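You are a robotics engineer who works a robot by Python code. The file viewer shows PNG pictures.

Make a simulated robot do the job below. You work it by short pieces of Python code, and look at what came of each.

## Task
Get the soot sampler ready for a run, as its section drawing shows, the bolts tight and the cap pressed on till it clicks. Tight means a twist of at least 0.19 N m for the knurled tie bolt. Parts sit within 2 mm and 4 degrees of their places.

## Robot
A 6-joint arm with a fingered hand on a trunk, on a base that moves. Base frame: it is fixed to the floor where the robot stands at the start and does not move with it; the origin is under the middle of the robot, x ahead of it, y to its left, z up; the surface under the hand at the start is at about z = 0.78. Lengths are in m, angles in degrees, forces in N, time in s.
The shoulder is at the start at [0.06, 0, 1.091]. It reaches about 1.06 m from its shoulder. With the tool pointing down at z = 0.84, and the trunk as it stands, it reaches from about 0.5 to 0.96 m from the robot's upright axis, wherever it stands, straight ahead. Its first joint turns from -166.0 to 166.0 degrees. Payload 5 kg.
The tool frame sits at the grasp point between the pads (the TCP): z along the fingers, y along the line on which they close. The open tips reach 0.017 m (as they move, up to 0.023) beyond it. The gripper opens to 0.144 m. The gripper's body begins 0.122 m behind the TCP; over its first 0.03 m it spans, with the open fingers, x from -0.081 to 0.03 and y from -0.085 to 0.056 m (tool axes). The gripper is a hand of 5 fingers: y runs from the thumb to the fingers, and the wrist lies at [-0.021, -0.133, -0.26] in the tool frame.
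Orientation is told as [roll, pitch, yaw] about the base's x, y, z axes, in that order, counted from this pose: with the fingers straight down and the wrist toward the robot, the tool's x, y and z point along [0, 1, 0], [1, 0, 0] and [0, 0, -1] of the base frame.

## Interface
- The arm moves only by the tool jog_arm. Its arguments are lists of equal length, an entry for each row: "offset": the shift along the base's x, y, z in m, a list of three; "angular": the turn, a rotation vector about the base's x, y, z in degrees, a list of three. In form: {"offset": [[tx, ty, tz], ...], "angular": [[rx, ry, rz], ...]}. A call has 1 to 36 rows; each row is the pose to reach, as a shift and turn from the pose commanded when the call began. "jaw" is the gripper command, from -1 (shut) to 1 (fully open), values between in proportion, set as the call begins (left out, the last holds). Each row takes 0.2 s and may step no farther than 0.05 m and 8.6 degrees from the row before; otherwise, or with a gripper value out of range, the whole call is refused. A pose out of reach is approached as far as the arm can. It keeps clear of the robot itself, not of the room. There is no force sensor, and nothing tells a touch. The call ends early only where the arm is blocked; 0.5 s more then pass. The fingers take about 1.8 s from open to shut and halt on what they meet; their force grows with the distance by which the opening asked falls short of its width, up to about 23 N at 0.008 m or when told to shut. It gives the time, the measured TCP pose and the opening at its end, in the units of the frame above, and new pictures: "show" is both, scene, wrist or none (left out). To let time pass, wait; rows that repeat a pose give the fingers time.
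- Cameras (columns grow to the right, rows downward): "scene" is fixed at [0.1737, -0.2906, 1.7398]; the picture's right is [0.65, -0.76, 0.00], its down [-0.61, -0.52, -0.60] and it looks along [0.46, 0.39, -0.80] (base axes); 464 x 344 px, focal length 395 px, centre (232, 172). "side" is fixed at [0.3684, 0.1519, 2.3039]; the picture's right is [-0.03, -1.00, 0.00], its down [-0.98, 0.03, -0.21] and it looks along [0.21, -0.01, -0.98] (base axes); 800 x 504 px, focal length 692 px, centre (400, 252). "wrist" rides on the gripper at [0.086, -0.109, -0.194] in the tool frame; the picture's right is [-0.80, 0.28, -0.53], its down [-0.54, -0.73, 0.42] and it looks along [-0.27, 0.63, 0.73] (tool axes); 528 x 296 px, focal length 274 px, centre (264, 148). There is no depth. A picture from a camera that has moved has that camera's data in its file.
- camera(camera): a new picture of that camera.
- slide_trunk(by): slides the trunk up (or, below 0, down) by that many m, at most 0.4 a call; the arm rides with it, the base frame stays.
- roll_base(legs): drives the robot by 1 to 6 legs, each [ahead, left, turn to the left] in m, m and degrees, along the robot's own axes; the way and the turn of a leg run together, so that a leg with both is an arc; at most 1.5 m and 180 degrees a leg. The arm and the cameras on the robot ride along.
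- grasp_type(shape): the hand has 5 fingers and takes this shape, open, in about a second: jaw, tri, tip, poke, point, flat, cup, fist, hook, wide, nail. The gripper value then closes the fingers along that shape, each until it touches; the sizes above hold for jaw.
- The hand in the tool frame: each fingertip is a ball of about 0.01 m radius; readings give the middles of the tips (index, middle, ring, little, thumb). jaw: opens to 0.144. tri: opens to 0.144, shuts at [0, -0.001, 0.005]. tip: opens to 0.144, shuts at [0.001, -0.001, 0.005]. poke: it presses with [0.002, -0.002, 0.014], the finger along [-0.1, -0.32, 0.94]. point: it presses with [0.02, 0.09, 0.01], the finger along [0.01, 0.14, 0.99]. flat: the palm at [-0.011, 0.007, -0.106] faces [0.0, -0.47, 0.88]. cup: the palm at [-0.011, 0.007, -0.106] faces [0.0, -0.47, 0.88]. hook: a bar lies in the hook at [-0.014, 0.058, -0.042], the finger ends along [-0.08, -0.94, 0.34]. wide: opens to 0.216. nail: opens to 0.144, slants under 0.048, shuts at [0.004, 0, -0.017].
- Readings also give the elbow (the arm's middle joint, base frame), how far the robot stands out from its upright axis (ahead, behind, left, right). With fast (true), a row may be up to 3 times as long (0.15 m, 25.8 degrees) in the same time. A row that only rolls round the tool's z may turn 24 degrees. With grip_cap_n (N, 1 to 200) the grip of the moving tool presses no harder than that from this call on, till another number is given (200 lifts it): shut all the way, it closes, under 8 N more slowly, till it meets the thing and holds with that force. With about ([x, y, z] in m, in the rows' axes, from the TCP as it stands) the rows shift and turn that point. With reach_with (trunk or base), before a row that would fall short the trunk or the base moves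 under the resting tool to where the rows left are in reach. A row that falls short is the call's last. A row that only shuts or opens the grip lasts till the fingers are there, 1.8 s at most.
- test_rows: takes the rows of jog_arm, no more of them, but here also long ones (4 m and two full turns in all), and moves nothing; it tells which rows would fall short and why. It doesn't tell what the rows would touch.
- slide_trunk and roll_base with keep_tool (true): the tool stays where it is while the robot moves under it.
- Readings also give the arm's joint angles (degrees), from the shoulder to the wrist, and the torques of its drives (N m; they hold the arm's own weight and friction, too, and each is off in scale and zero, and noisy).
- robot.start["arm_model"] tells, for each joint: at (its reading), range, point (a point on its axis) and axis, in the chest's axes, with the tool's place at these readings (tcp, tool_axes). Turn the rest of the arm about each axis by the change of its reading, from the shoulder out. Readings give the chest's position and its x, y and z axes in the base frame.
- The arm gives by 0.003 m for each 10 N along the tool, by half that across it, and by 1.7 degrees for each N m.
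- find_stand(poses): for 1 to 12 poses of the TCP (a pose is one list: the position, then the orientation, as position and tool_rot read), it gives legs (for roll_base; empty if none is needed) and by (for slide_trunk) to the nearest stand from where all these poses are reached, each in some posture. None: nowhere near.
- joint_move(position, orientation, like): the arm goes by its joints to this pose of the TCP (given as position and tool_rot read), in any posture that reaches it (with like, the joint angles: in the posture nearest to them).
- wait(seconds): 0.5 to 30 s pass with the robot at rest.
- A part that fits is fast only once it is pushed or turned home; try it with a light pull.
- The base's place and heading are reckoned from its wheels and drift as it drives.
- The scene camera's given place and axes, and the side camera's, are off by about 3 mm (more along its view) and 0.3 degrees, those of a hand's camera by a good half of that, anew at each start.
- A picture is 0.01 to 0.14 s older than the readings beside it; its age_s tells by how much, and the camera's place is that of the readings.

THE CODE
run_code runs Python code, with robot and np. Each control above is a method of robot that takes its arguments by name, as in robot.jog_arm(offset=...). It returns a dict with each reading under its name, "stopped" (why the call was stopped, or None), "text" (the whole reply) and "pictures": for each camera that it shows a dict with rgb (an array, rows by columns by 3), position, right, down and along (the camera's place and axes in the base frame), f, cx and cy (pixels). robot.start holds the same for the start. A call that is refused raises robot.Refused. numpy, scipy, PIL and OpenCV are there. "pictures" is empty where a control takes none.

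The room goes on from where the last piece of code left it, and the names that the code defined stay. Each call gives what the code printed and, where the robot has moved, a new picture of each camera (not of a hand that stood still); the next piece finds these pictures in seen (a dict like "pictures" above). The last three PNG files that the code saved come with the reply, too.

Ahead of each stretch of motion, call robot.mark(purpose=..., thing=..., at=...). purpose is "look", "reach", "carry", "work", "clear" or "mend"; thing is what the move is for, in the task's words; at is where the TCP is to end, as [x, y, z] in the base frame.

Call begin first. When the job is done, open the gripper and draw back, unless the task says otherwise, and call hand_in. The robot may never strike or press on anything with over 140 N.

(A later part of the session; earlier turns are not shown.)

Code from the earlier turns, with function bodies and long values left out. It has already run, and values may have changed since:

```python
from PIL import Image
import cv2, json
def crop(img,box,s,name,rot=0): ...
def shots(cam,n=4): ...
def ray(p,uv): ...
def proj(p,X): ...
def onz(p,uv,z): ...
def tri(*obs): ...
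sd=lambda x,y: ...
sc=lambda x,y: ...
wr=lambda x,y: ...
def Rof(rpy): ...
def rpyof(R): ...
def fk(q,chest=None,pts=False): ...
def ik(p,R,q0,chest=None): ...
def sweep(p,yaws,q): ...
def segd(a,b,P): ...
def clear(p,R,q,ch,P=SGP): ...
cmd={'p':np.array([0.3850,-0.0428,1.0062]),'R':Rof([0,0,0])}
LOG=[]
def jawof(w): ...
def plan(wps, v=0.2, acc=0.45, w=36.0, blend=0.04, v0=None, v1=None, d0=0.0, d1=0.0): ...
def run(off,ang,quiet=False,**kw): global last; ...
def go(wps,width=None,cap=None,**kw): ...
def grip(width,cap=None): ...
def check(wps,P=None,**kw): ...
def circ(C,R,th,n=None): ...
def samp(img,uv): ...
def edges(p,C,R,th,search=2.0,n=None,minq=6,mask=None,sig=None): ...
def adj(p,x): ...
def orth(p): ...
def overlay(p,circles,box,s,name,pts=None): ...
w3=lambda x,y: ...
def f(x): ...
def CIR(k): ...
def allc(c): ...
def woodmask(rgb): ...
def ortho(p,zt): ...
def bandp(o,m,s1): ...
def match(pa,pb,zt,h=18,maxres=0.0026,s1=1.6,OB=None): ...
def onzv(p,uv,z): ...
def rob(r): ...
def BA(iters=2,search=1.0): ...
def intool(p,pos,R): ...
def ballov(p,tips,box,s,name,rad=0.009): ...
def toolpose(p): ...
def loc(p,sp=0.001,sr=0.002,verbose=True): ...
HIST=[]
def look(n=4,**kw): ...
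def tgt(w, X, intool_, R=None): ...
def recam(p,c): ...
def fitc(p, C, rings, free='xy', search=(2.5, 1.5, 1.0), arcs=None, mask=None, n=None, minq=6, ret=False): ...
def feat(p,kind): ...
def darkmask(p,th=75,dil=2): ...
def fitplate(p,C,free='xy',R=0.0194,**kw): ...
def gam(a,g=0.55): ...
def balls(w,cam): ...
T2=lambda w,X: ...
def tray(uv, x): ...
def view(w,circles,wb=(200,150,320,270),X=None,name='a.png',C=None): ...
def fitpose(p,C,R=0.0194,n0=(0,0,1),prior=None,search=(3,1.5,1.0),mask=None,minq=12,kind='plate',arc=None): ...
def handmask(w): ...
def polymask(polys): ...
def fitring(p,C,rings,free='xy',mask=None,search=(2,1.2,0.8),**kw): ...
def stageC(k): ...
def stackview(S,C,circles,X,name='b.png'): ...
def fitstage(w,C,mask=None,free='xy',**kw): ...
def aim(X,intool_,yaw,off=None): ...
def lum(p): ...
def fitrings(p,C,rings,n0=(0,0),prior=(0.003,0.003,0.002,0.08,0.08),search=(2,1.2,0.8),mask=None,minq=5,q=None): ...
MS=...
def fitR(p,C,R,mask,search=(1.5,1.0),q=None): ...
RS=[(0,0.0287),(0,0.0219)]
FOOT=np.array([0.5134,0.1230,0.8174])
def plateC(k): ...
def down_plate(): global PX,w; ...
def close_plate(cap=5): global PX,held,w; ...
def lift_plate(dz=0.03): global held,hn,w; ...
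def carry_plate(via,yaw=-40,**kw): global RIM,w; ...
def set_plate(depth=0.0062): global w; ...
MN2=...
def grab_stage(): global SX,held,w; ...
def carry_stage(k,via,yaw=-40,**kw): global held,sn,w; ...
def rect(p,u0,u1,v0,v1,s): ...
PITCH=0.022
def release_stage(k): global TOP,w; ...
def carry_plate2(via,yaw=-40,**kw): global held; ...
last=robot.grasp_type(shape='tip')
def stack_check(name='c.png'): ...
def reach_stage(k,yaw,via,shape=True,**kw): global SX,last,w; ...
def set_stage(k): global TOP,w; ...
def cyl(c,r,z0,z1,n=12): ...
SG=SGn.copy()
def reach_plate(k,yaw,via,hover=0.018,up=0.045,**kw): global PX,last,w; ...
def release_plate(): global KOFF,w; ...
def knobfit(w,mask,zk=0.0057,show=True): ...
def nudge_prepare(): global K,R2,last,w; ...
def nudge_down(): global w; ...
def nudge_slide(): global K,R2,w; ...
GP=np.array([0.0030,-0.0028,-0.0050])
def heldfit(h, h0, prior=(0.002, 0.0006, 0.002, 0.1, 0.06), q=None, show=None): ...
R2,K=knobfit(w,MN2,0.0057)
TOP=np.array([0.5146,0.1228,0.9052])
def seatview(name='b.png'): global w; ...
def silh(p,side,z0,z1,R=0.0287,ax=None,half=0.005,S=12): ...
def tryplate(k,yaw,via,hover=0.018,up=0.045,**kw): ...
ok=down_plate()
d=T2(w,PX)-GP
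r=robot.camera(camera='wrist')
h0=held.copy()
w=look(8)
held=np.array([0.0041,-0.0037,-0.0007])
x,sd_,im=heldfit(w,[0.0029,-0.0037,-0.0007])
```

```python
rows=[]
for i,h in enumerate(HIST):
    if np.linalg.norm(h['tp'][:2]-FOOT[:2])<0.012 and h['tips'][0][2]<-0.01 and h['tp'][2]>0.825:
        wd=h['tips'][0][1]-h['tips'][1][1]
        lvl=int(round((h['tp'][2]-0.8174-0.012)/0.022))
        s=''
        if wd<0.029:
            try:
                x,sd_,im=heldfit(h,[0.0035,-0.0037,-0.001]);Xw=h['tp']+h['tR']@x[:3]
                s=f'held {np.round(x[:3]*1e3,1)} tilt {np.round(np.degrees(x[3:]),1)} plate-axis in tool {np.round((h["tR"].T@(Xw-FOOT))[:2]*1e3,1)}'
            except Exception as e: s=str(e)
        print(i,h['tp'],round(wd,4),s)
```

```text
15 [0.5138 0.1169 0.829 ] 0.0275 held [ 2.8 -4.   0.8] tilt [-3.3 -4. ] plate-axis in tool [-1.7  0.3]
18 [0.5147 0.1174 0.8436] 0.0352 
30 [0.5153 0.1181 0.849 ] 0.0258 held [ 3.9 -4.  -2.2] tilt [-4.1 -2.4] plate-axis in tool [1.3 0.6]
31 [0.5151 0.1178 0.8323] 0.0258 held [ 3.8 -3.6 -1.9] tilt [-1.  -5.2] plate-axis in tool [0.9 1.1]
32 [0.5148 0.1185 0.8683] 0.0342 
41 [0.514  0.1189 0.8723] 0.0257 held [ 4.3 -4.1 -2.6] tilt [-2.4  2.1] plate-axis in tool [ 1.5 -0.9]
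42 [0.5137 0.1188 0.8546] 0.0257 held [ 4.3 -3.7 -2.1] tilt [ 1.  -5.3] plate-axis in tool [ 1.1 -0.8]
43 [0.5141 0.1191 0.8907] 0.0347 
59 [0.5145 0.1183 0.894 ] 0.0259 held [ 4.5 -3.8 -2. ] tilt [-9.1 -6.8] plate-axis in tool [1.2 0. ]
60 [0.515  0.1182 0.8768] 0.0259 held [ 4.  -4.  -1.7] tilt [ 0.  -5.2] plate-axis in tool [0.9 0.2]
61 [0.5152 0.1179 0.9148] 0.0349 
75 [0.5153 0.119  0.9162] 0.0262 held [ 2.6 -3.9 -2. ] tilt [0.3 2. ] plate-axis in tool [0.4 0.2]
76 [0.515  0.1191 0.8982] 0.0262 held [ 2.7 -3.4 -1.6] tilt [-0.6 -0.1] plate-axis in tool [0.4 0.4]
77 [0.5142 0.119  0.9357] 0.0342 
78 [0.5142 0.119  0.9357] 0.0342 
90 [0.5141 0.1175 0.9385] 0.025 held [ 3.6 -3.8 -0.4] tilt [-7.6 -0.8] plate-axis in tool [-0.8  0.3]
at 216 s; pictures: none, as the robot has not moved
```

```python
def release_plate(wd=0.0105):
    global w,KOFF,R2,K
    robot.mark(purpose='clear',thing='catch plate',at=[0.515,0.12,round(cmd['p'][2]+0.038,3)])
    grip(wd,cap=1)
    go([(cmd['p']+[0,0,0.038],None)],v=0.1,cap=12,v0=0.03,d0=0.004)
    w=look(6)
    R2,K=knobfit(w,MN2,0.0057);KOFF=K-R2;print('abs',(K-FOOT)[:2]*1e3)
held=np.array([0.0045,-0.0037,-0.0004])
RIM[:2]=0.5*(RIM[:2]+FOOT[:2])
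if set_plate(0.0066): release_plate()
```

```text
t 217.2 n 5 cmd [0.5137 0.1193 0.9189] [  0.   0. -40.] err mm [-0.1 -1.2  0.6] rot [-0.1, 0.0, -40.1] w 0.0036 q [-0.9, -1.0, 0.0, 136.7, -67.6, 31.7, 83.2] chz 1.0904
[0.0047, 0.0105, -0.0162] [0.003, -0.0145, -0.0176] [0.93, -16.11, -1.84, -14.62, -0.91, -0.3, -0.13] [-0.16, -16.06, -1.79, -15.37, -0.88, -0.54, -0.18]
loc n 393 rms 0.85 dx [0.1 0.8 1.2] [-0.2   0.   -0.15] tool [0.5137 0.1174 0.9203] [ -0.29  -0.18 -40.22] -cmd [ 0.1 -1.9  1.3]
off [ 0.2037 -0.0304 -6.5797]
t 218.5 n 1 cmd [0.5137 0.1193 0.9189] [  0.   0. -40.] err mm [-0.3 -1.1  1. ] rot [-0.1, -0.2, -40.1] w 0.0107 q [-0.9, -1.1, 0.0, 136.7, -67.6, 31.7, 83.2] chz 1.0905
tips [0.0041, 0.0163, -0.0158] [0.0034, -0.0176, -0.0178]
t 219.6 n 4 cmd [0.5137 0.1193 0.9569] [  0.   0. -40.] err mm [ 1. -0.  1.] rot [-0.1, -0.2, -40.1] w 0.0106 q [-1.0, -5.4, 0.0, 134.7, -59.6, 36.1, 71.5] chz 1.0905
loc n 414 rms 0.75 dx [ 0.7 -0.9  0.6] [-0.22  0.03 -0.  ] tool [0.5145 0.1181 0.9587] [ -0.3   -0.28 -40.15] -cmd [ 0.8 -1.2  1.7]
rim [0.5143 0.1232 0.9272] knob off [-0.1621  0.1639] 0.23 {'n': 112, 'med': 0.17, 'bias': [0.02, -0.23], 'sd': [0.1, 0.1, 0.0, 0.0, 0.0]}
abs [0.7231 0.3492]
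at 220 s; pictures: scene, wrist, side, b.png, a.png
```

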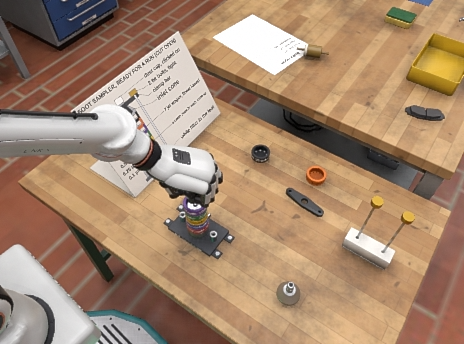

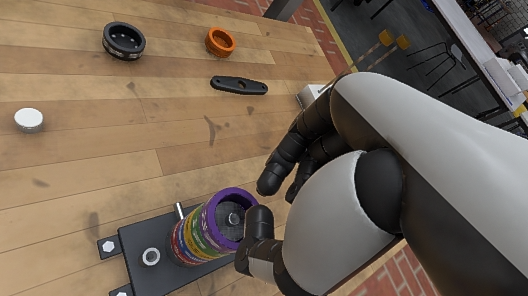

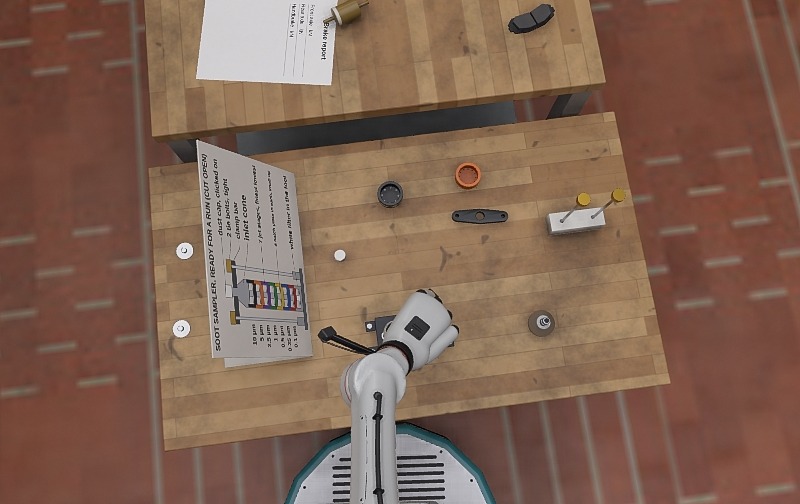

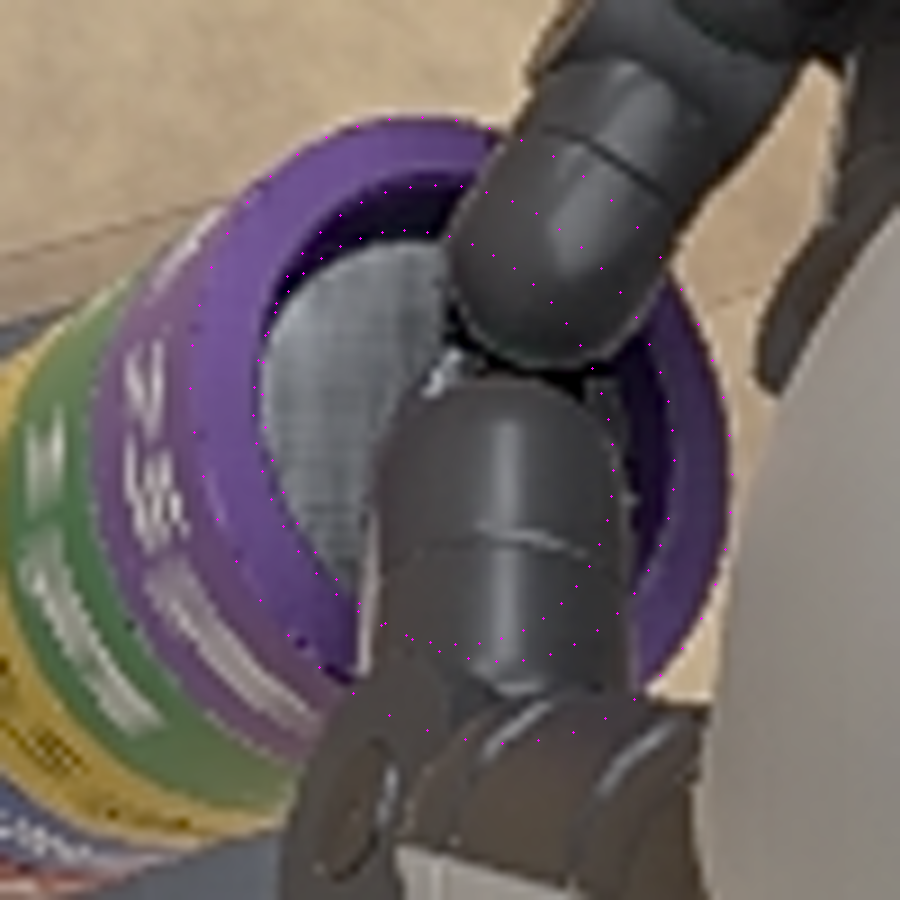

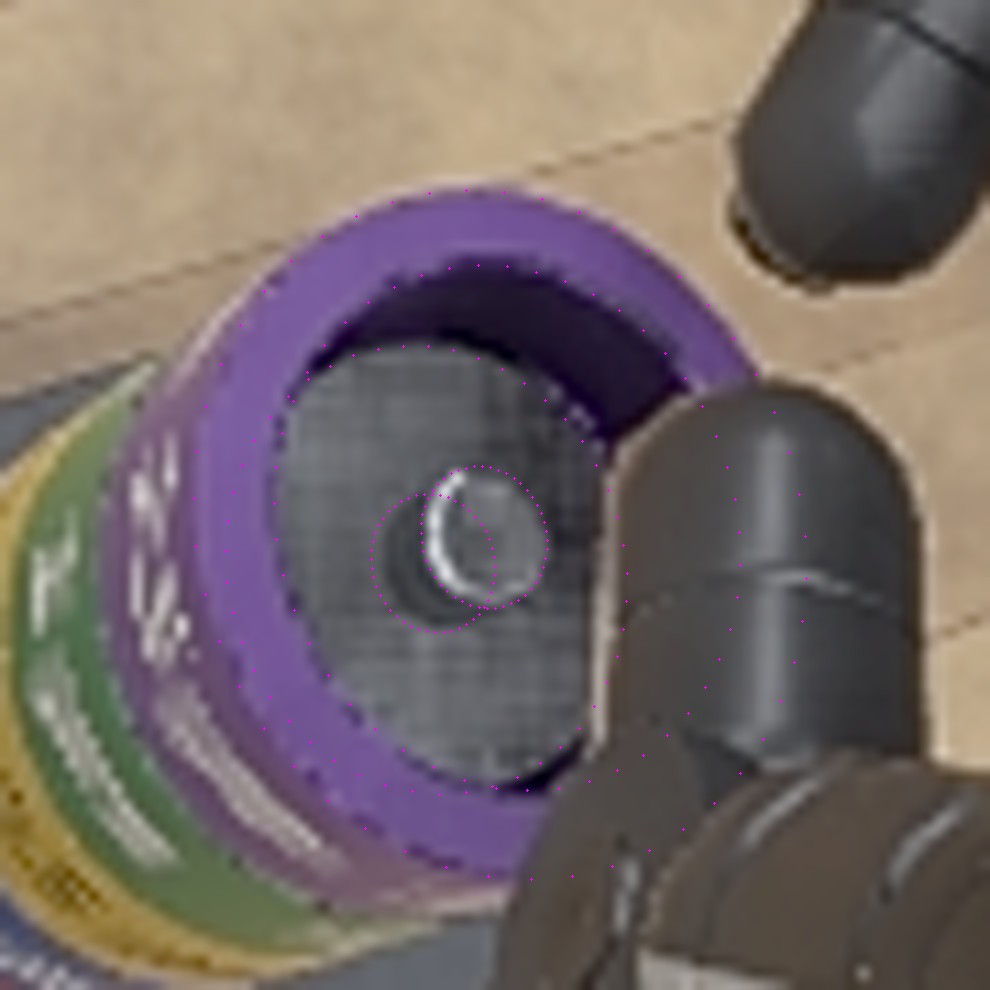

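```python
TOP[:2]=[0.5142,0.1232]
reach_stage('orange',-25,[([0.66,0.065,0.972],-33)],shape=True,v=0.22,blend=0.06)
```

```text
rows 13 qmin [ -0.  -5.   0.  57. -59.  29.  13.] qmax [ 14.  59.   0. 134. -23.  35.  70.] maxstep [ 2.  7.  0. 10.  5.  3.  7.] clear [0.149 0.227 0.127]
every row is in reach
fingertips at the last pose, as now bent (base frame): [[0.943, -0.055, 0.832], [0.86, -0.03, 0.903], [0.846, -0.048, 0.915], [0.838, -0.062, 0.925], [0.795, 0.014, 0.834]]
t 224.6 n 13 cmd [ 0.8695 -0.0207  0.8366] [  0.   0. -25.] err mm [ 0.4 -0.9 -0.2] rot [-0.1, 0.0, -25.1] w 0.0716 q [13.5, 58.6, 0.0, 57.2, -23.3, 33.0, 13.8] chz 1.0903
loc n 58 rms 0.7 dx [-1.   0.2  0.1] [-0.1  -0.04 -0.08] tool [ 0.87   -0.0215  0.838 ] [ -0.36  -0.15 -25.09] -cmd [ 0.4 -0.8  1.3]
[ 0.8675 -0.0201  0.8084] {'n': 152, 'med': 0.19, 'bias': [0.06, 0.06], 'sd': [0.1, 0.1, 0.0, 0.0, 0.0]} [ 0.0004 -0.0029  0.0295] [[-0.0002  0.0464  0.0059]
 [ 0.0002 -0.0468  0.0049]]
side top [ 0.6352 -0.4347 -0.0001] 176 0.29
  plate [ -0.6672   0.3821 -14.9999] 100 0.08
scene top [-0.038  -0.3593 -0.    ] 196 0.18
at 225 s; pictures: scene, wrist, side, a.png, c.png
```

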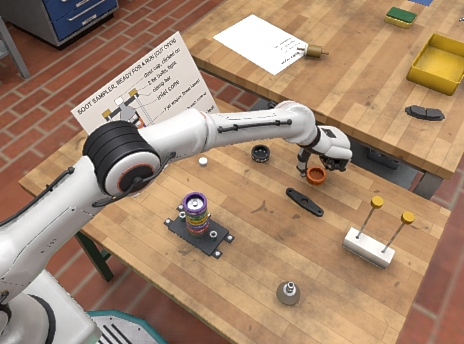

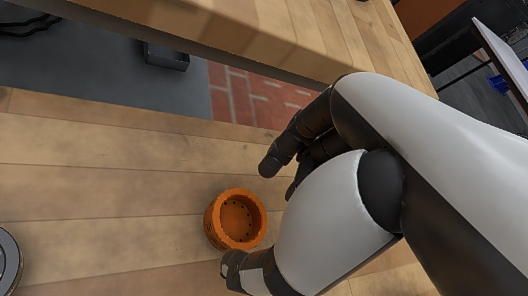

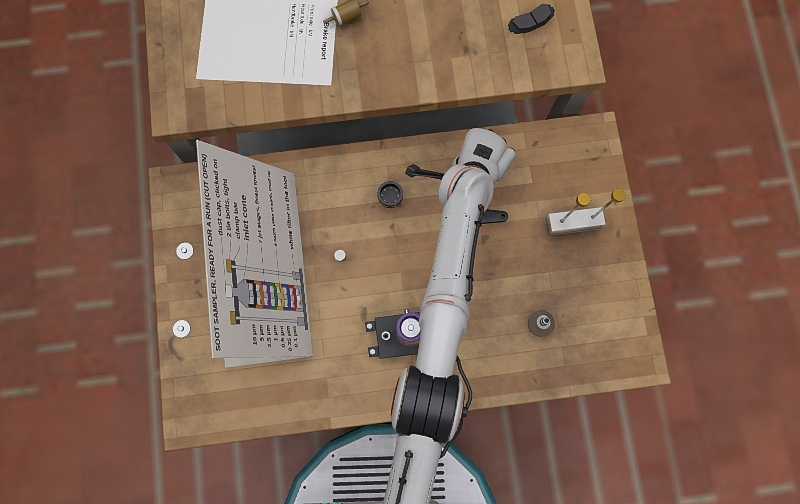

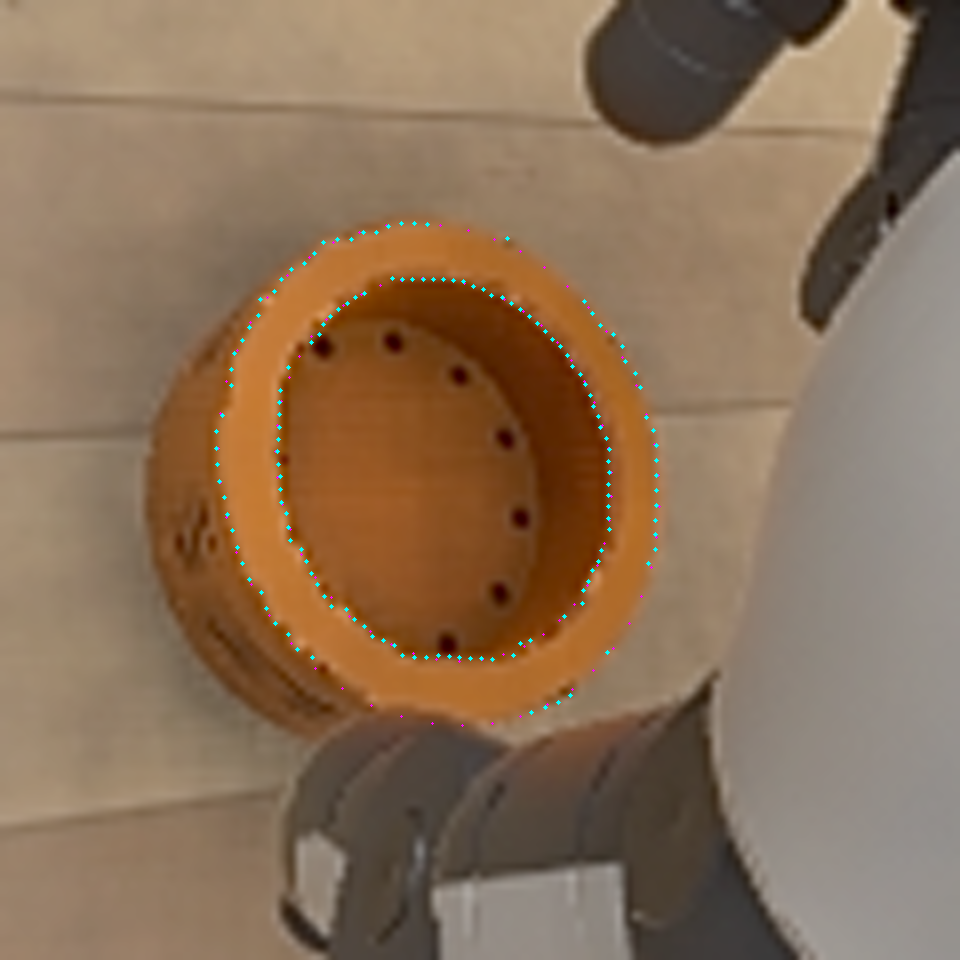

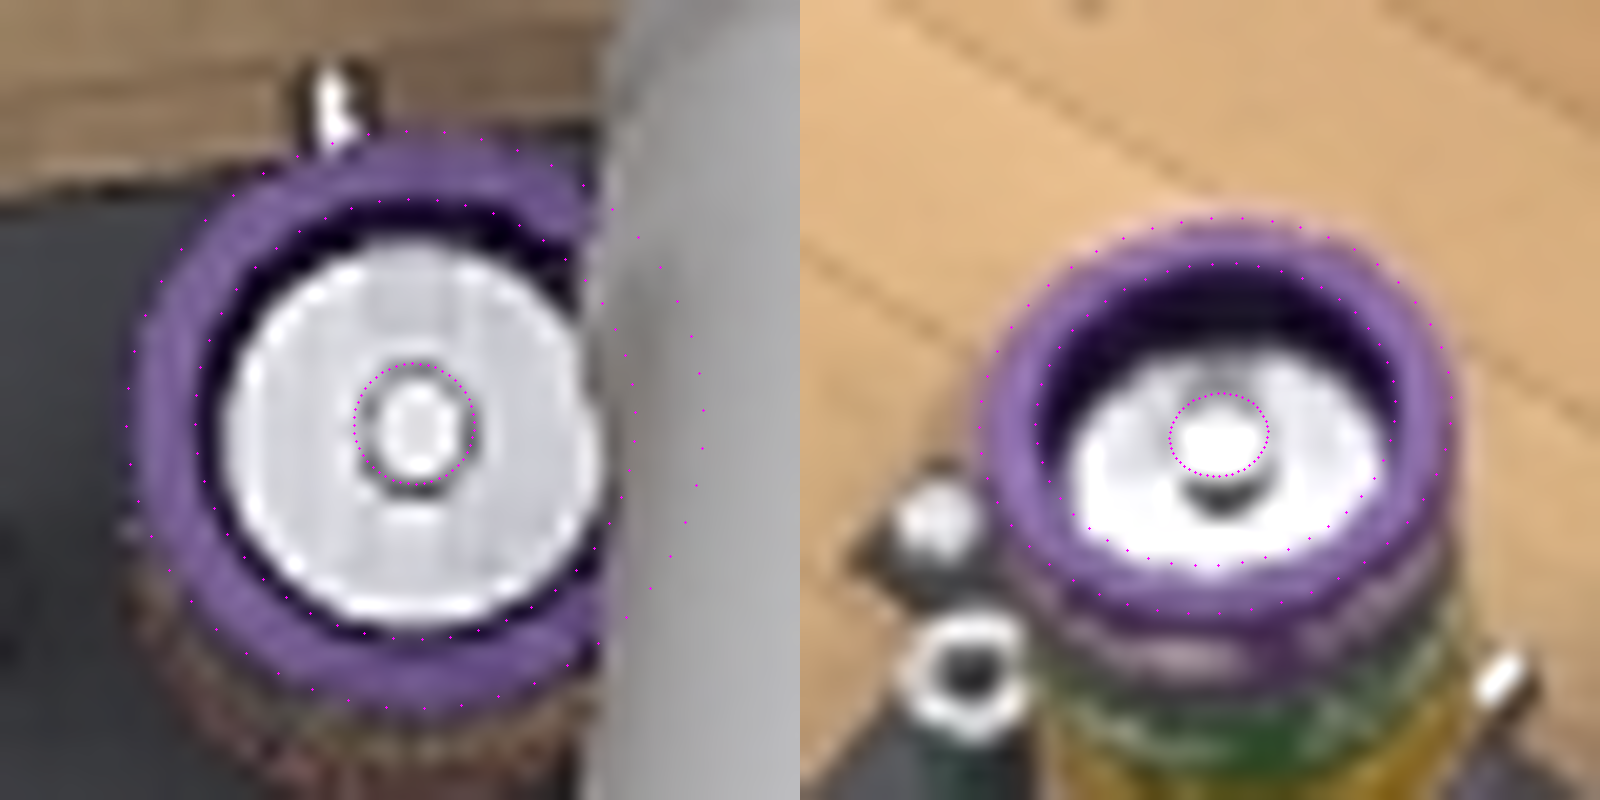

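```python
print(last.get('elbow'))
TOP[:2]=[0.5143,0.1230]
if grab_stage():
    z=TOP[2]+0.047
    carry_stage('orange',[(cmd['p']+[-0.012,0.005,0.07],None),([0.62,0.08,z+0.004],-36),([0.5155,0.1225,z],-40)],v=0.2,acc=0.35,blend=0.05)
```

```text
[0.3641, 0.1083, 1.2421]
t 225.6 n 4 cmd [ 0.8693 -0.0211  0.8041] [  0.   0. -25.] err mm [ 0.4  1.  -0.5] rot [-0.2, 0.0, -25.0] w 0.0716 q [13.6, 61.5, 0.0, 56.8, -23.7, 30.3, 15.9] chz 1.0902
t 227.3 n 1 cmd [ 0.8693 -0.0211  0.8041] [  0.   0. -25.] err mm [ 0.   0.9 -0.5] rot [-0.1, 0.0, -25.0] w 0.0528 q [13.6, 61.3, 0.0, 57.1, -23.8, 30.0, 16.1] chz 1.0902
tips [-0.0002, 0.0355, 0.0066] [-0.0002, -0.0387, 0.0037]
loc n 54 rms 0.83 dx [-1.9 -0.5  0.8] [-0.14  0.02 -0.08] tool [ 0.8698 -0.0219  0.8053] [ -0.32  -0.08 -25.04] -cmd [ 0.5 -0.7  1.2]
[ 0.8677 -0.0202  0.8084] [-0.14   -0.0783] {'n': 150, 'med': 0.21, 'bias': [-0.07, 0.09], 'sd': [0.1, 0.1, 0.0, 0.3, 0.3]} [ 0.0006 -0.0026 -0.0031]
rows 15 qmin [ -1.  -6.   0.  58. -59.  28.  15.] qmax [ 14.  61.   0. 134. -23.  37.  72.] maxstep [2. 7. 0. 9. 4. 2. 7.] clear [0.149 0.221 0.126]
every row is in reach
fingertips at the last pose, as now bent (base frame): [[0.544, 0.099, 0.95], [0.504, 0.117, 1.032], [0.487, 0.102, 1.043], [0.476, 0.09, 1.051], [0.488, 0.147, 0.952]]
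t 231.4 n 15 cmd [0.5162 0.1223 0.9564] [  0.   0. -40.] err mm [ 1.2 -1.2  0.7] rot [-0.2, 0.3, -40.1] w 0.0523 q [-1.2, -4.9, 0.0, 134.0, -58.7, 36.3, 70.6] chz 1.0915
loc n 417 rms 0.8 dx [-0.3 -0.2  0.2] [-0.23 -0.06 -0.06] tool [0.5169 0.1205 0.9585] [ -0.25   0.14 -40.12] -cmd [ 0.6 -1.8  2.1]
held [ 0.0007 -0.0026 -0.0031] was [ 0.0006 -0.0026 -0.0031] [ 0.2449 -0.9283] {'n': 141, 'med': 0.17, 'bias': [-0.09, 0.12], 'sd': [0.1, 0.1, 0.0, 0.4, 0.2]}
rim [0.5144 0.1222 0.9272] {'n': 22, 'med': 0.07, 'bias': [0.06], 'sd': [0.2, 0.1, 0.0, 0.0, 0.0]} spigot off [0.9104 0.1635 8.4103]
at 231 s; pictures: scene, wrist, side, b.png, a.png
```

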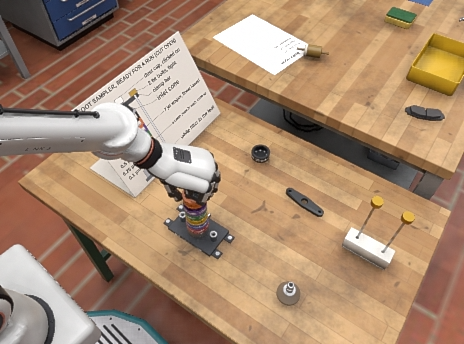

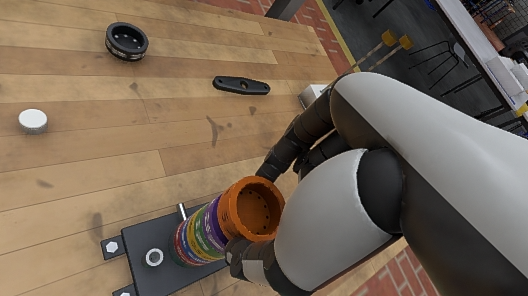

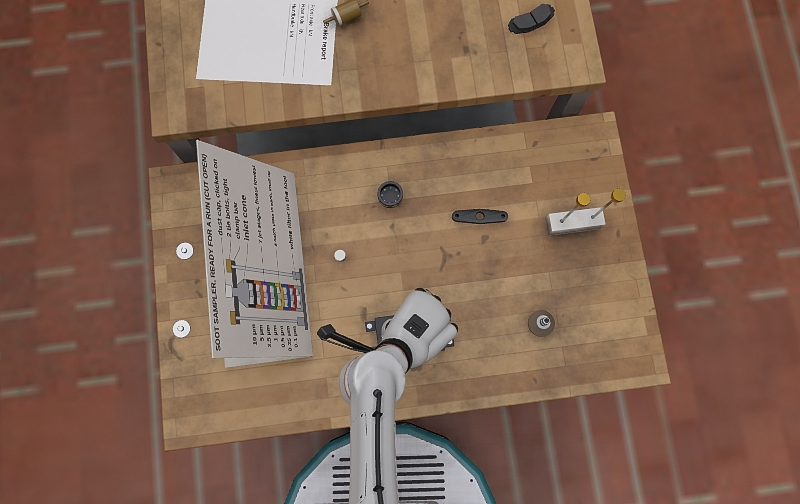

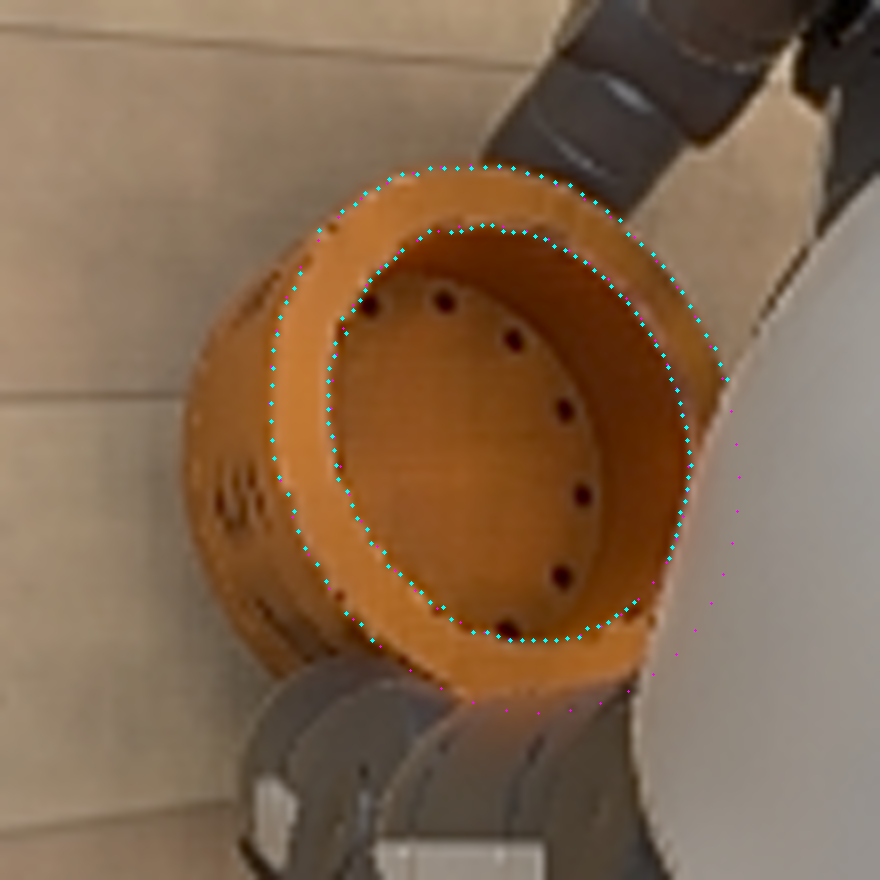

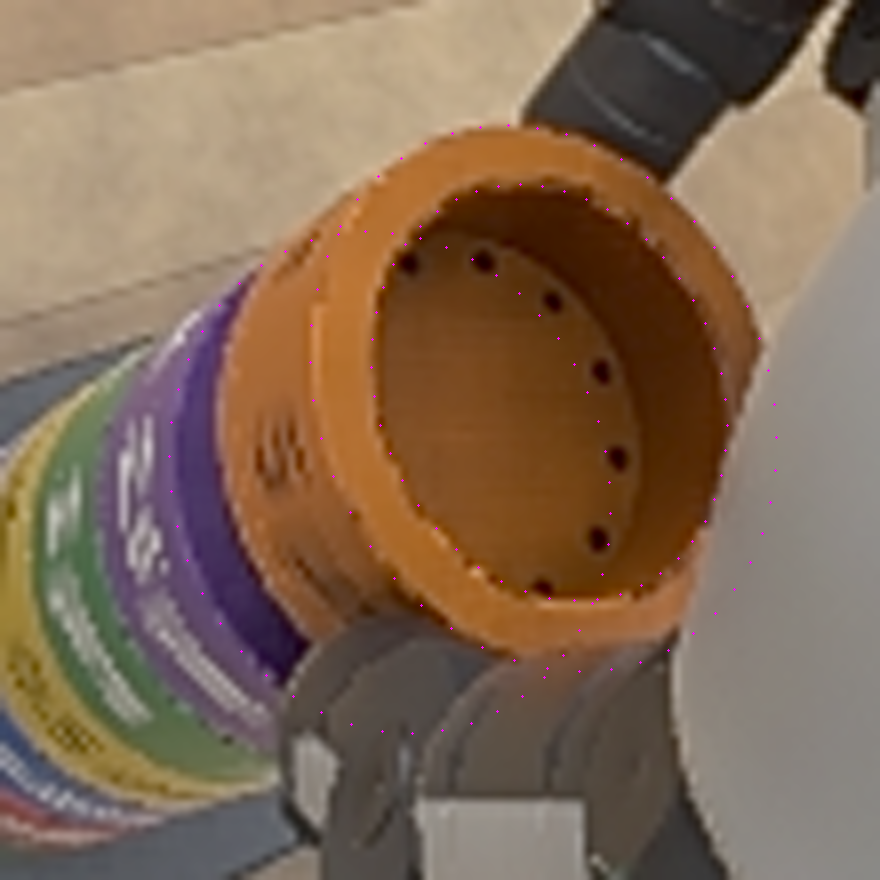

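```python
def set_stage2(k):
    global w
    tl=np.r_[sn[:2]*0.02,0]
    A=TOP.copy();A[:2]+=0.25*(FOOT[:2]-TOP[:2])
    pa=tgt(w,A+[0,0,0.0290]+tl,held);pb=tgt(w,A+[0,0,0.0238]+tl,held)
    pc=tgt(w,np.array([0.5131,0.1230,TOP[2]+0.0218])+tl*0.7,held)
    go([(pa,None),(pb,None),(pc,None)],v=0.018,blend=0.001,v1=0.005,d1=0.005)
    print(last['fingertips'][0],last['fingertips'][4],last['joint torques'],LOG[-2][2]['joint torques'])
    w=look()
    X,n,info=fitrings(w,w['tp']+w['tR']@held,RS,mask=MS,prior=(0.0004,0.0004,0.003,0.08,0.08));print('set',(X-FOOT)[:2]*1e3,(X-TOP)[2]*1e3,np.degrees(n[:2]),info,T2(w,X))
    wg=dict(w);wg['rgb']=gam(w['rgb'],0.7)
    overlay(wg,[(X,0.0287,n),(X,0.0219,n)]+[(np.r_[FOOT[:2],TOP[2]-PITCH*i],0.0287) for i in range(4)],(175,160,295,280),8,'b.png')
    return X[2]-TOP[2]<0.0236 and np.degrees(np.linalg.norm(n[:2]))<2.0 and np.linalg.norm((X-FOOT)[:2])<0.0012
if set_stage2('orange'):
    TOP[:2]=(w['tp']+w['tR']@held)[:2]
    release_stage('orange')
```

```text
t 233.3 n 8 cmd [0.5141 0.1224 0.9438] [  0.   0. -40.] err mm [ 1.1 -1.9 -0.4] rot [-0.1, 0.2, -40.1] w 0.0523 q [-1.2, -3.8, 0.0, 135.1, -61.1, 34.7, 74.3] chz 1.0916
[-0.0002, 0.0355, 0.0066] [-0.0002, -0.0387, 0.0037] [0.74, -15.25, -1.82, -15.16, -1.0, -0.2, -0.2] [0.91, -15.19, -1.78, -16.72, -0.96, -0.76, -0.15]
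loc n 418 rms 0.79 dx [-0.8 -0.6 -0.2] [-0.12 -0.06 -0.07] tool [0.515  0.1204 0.9459] [ -0.27   0.09 -40.1 ] -cmd [ 1.  -2.   2.2]
set [ 0.172 -0.294] 21.683267533452067 [-0.0423  0.0456] {'n': 145, 'med': 0.18, 'bias': [-0.08, 0.05], 'sd': [0.1, 0.3, 0.4, 0.4, 0.3]} [ 0.0008 -0.0026 -0.003 ]
t 234.8 n 1 cmd [0.5141 0.1224 0.9438] [  0.   0. -40.] err mm [ 1.4 -0.7  1.2] rot [-0.1, 0.3, -40.1] w 0.0668 q [-1.2, -3.8, 0.0, 135.1, -61.1, 34.7, 74.4] chz 1.0916
tips [-0.0002, 0.0441, 0.0061] [0.0001, -0.0447, 0.0032]
t 235.8 n 3 cmd [0.5141 0.1224 0.9818] [  0.   0. -40.] err mm [ 0.  -1.2  0.4] rot [0.2, 0.0, -40.1] w 0.0669 q [-1.3, -8.0, 0.0, 133.2, -55.5, 39.3, 65.1] chz 1.0915
loc n 422 rms 0.78 dx [-1.  -0.4  0.1] [-0.25 -0.03 -0.06] tool [0.5137 0.1206 0.9832] [ -0.14  -0.14 -40.11] -cmd [-0.3 -1.8  1.5]
free z [-0.075   0.3122 21.7791] [0.0628 0.545 ] {'n': 172, 'med': 0.17, 'bias': [-0.07, 0.04], 'sd': [0.1, 0.2, 0.4, 0.4, 0.3]}
fixed z [0.5134 0.123  0.9492] {'n': 173, 'med': 0.17, 'bias': [-0.12, 0.0], 'sd': [0.1, 0.1, 0.0, 0.0, 0.0]}
at 236 s; pictures: scene, wrist, side, b.png, a.png
```

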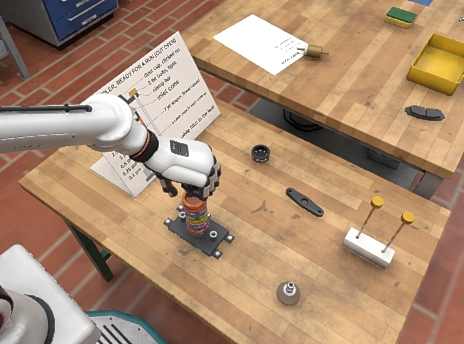

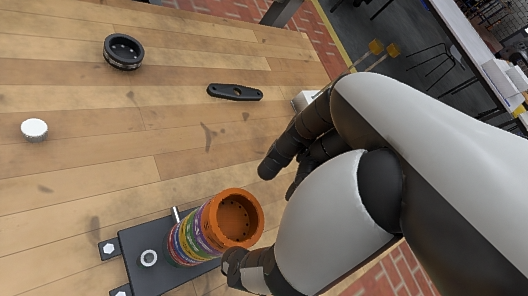

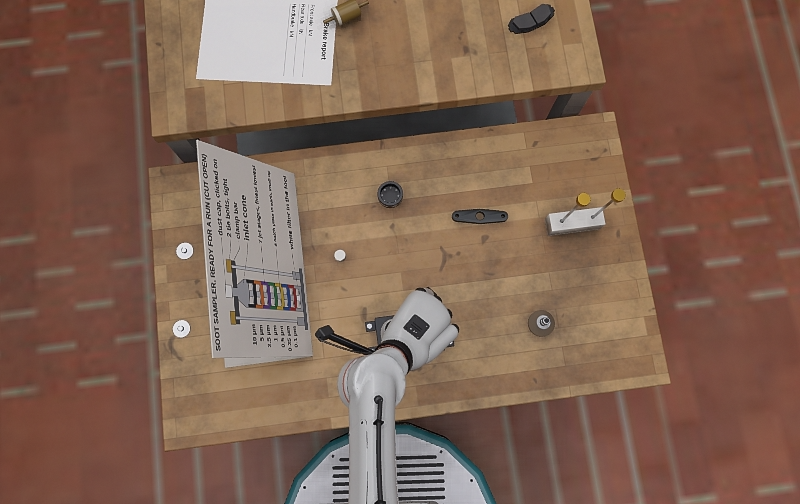

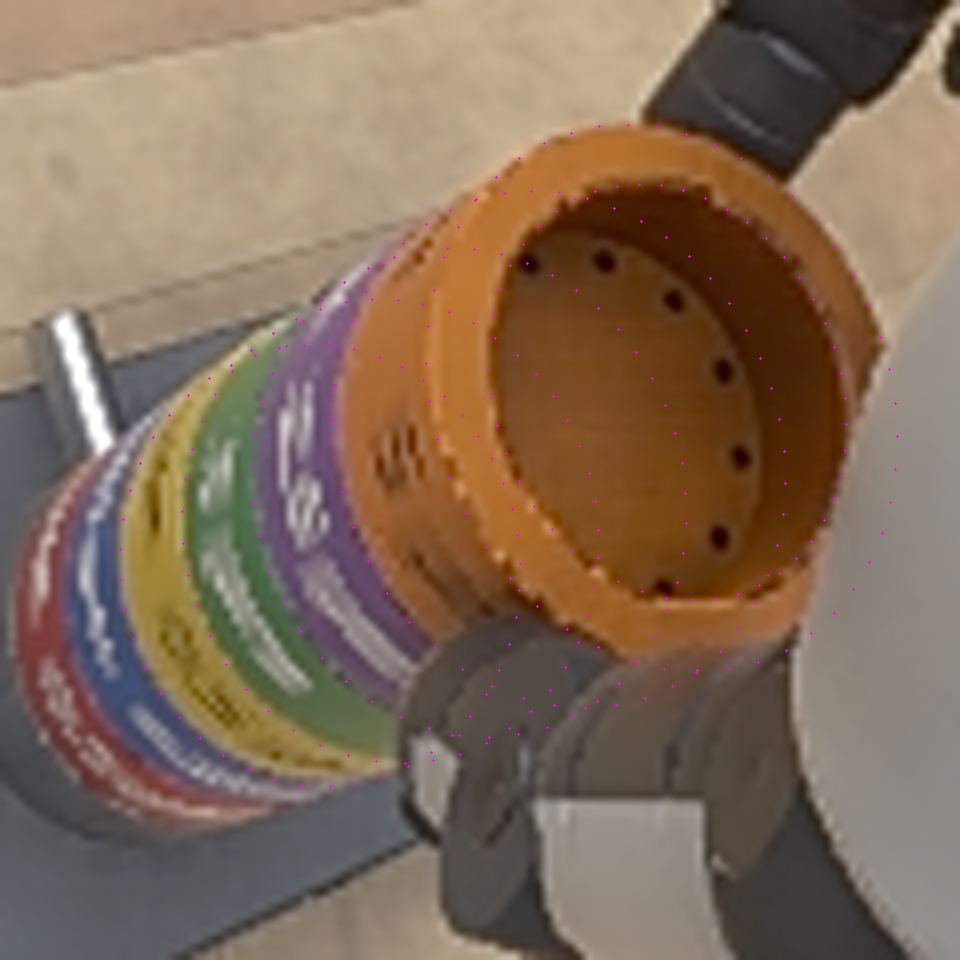

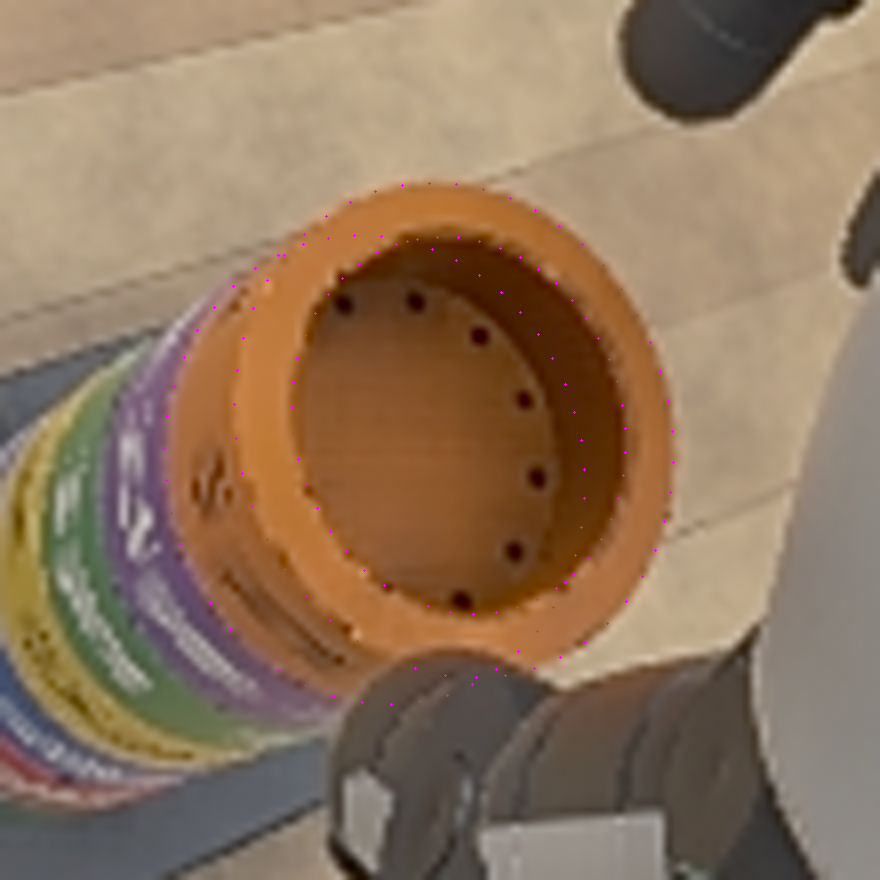

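```python
hb=[h for h in HIST if h['tp'][1]>0.55]
print([h['tp'] for h in hb], SG)
h=hb[-1]
im=cv2.resize(gam(h['rgb'],0.7),None,fx=3,fy=3,interpolation=cv2.INTER_CUBIC)
cor=np.array([[0.4715,0.3363,0.7822],[0.8894,0.3781,0.7822],[0.8727,0.5263,1.047],[0.4562,0.4852,1.045]])
for i in range(4):
    P_=cor[i]+np.linspace(0,1,60)[:,None]*(cor[(i+1)%4]-cor[i])
    k=(P_-h['position'])@np.array(h['along'])>0.02
    for u in proj(h,P_[k])*3: cv2.circle(im,(int(u[0]),int(u[1])),2,(255,0,255),-1)
for k in('B2','B3'):
    for u in proj(h,circ(plateC(k),0.0194,np.linspace(0,6.28,30)))*3: cv2.circle(im,(int(u[0]),int(u[1])),1,(255,0,255),-1)
Image.fromarray(im).save('a.png')
print(onz(h,(374,39),0.783),onz(h,(376,68),0.783))
```

```text
[array([0.4068, 0.6052, 0.8032]), array([0.4059, 0.6035, 0.7803]), array([0.4053, 0.6035, 0.7799]), array([0.4059, 0.6035, 0.8092])] [[0.4715 0.3363 0.7876]
 [0.8894 0.3781 0.7849]
 [0.8727 0.5263 1.0467]
 [0.4562 0.4852 1.0449]]
[0.9629 0.5504 0.783 ] [0.8567 0.5205 0.783 ]
at 236 s; pictures: a.png
```

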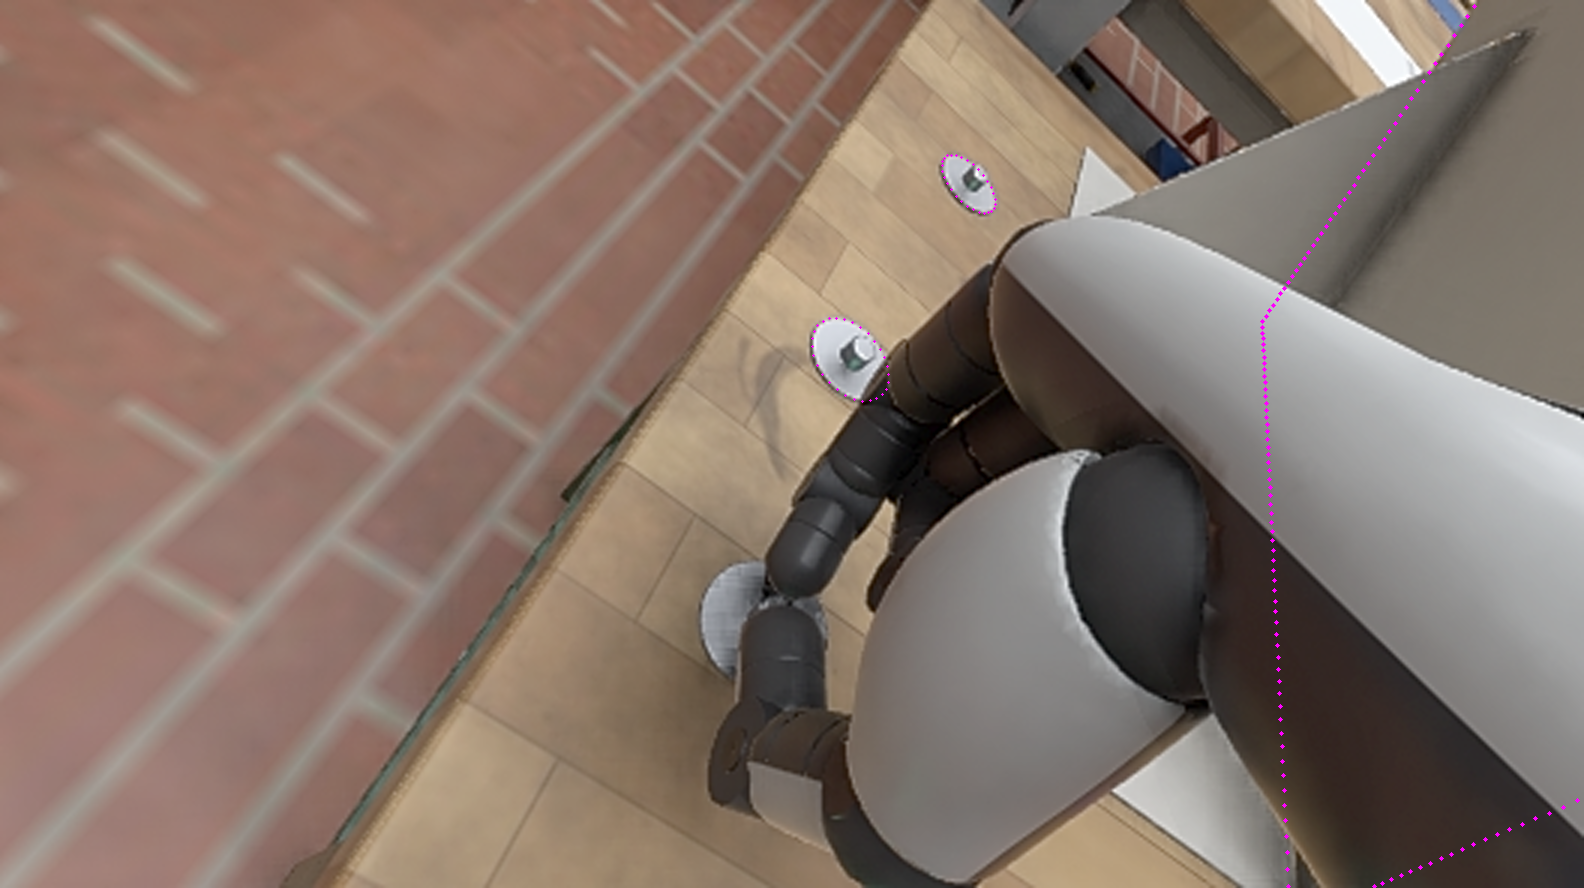

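```python
n_=np.cross(SG[1]-SG[0],SG[3]-SG[0]);n_/=np.linalg.norm(n_)
def onplane(p,uv,P0,n):
    o=np.array(p['position']);d=ray(p,uv);d=d[1] if isinstance(d,tuple) else d
    return o+d*((P0-o)@n)/(d@n)
ap=onplane(h,(1530/3,32/3),SG[0],n_);print('apex',ap, 'low on back',onplane(h,(1338/3,305/3),SG[0],n_))
f1=onz(h,(1087/3,147/3),0.785);f2=onz(h,(1068/3,218/3),0.785);f3=onz(h,(1113/3,793/3),0.785);print('foot',f1,f2,f3)
ex=(SG[1]-SG[0]);ex[2]=0;ex/=np.linalg.norm(ex);print(ex,(ap-SG[0])@ex,np.linalg.norm(SG[1]-SG[0]))
print('rib edge',onplane(h,(1090/3,216/3),ap,ex),onplane(h,(1300/3,127/3),ap,ex))
h2=hb[1]
Image.fromarray(cv2.resize(gam(h2['rgb'],0.6)[0:150,330:528],None,fx=7,fy=7,interpolation=cv2.INTER_CUBIC)).save('a.png')
hp=[h for h in HIST if abs(h['tp'][1]-0.315)<0.01 and h['tp'][0]<0.41][0]
Image.fromarray(cv2.resize(gam(hp['rgb'],0.7),None,fx=3,fy=3,interpolation=cv2.INTER_CUBIC)).save('b.png')
```

```text
apex [0.7925 0.4869 0.988 ] low on back [0.796  0.4086 0.8536]
foot [0.8677 0.5672 0.785 ] [0.7708 0.5588 0.785 ] [0.4586 0.4452 0.785 ]
[0.995  0.0995 0.    ] 0.3343810277785517 0.42000686112155966
rib edge [0.7864 0.5475 0.7887] [0.7897 0.5146 0.8991]
at 236 s; pictures: a.png, b.png
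```

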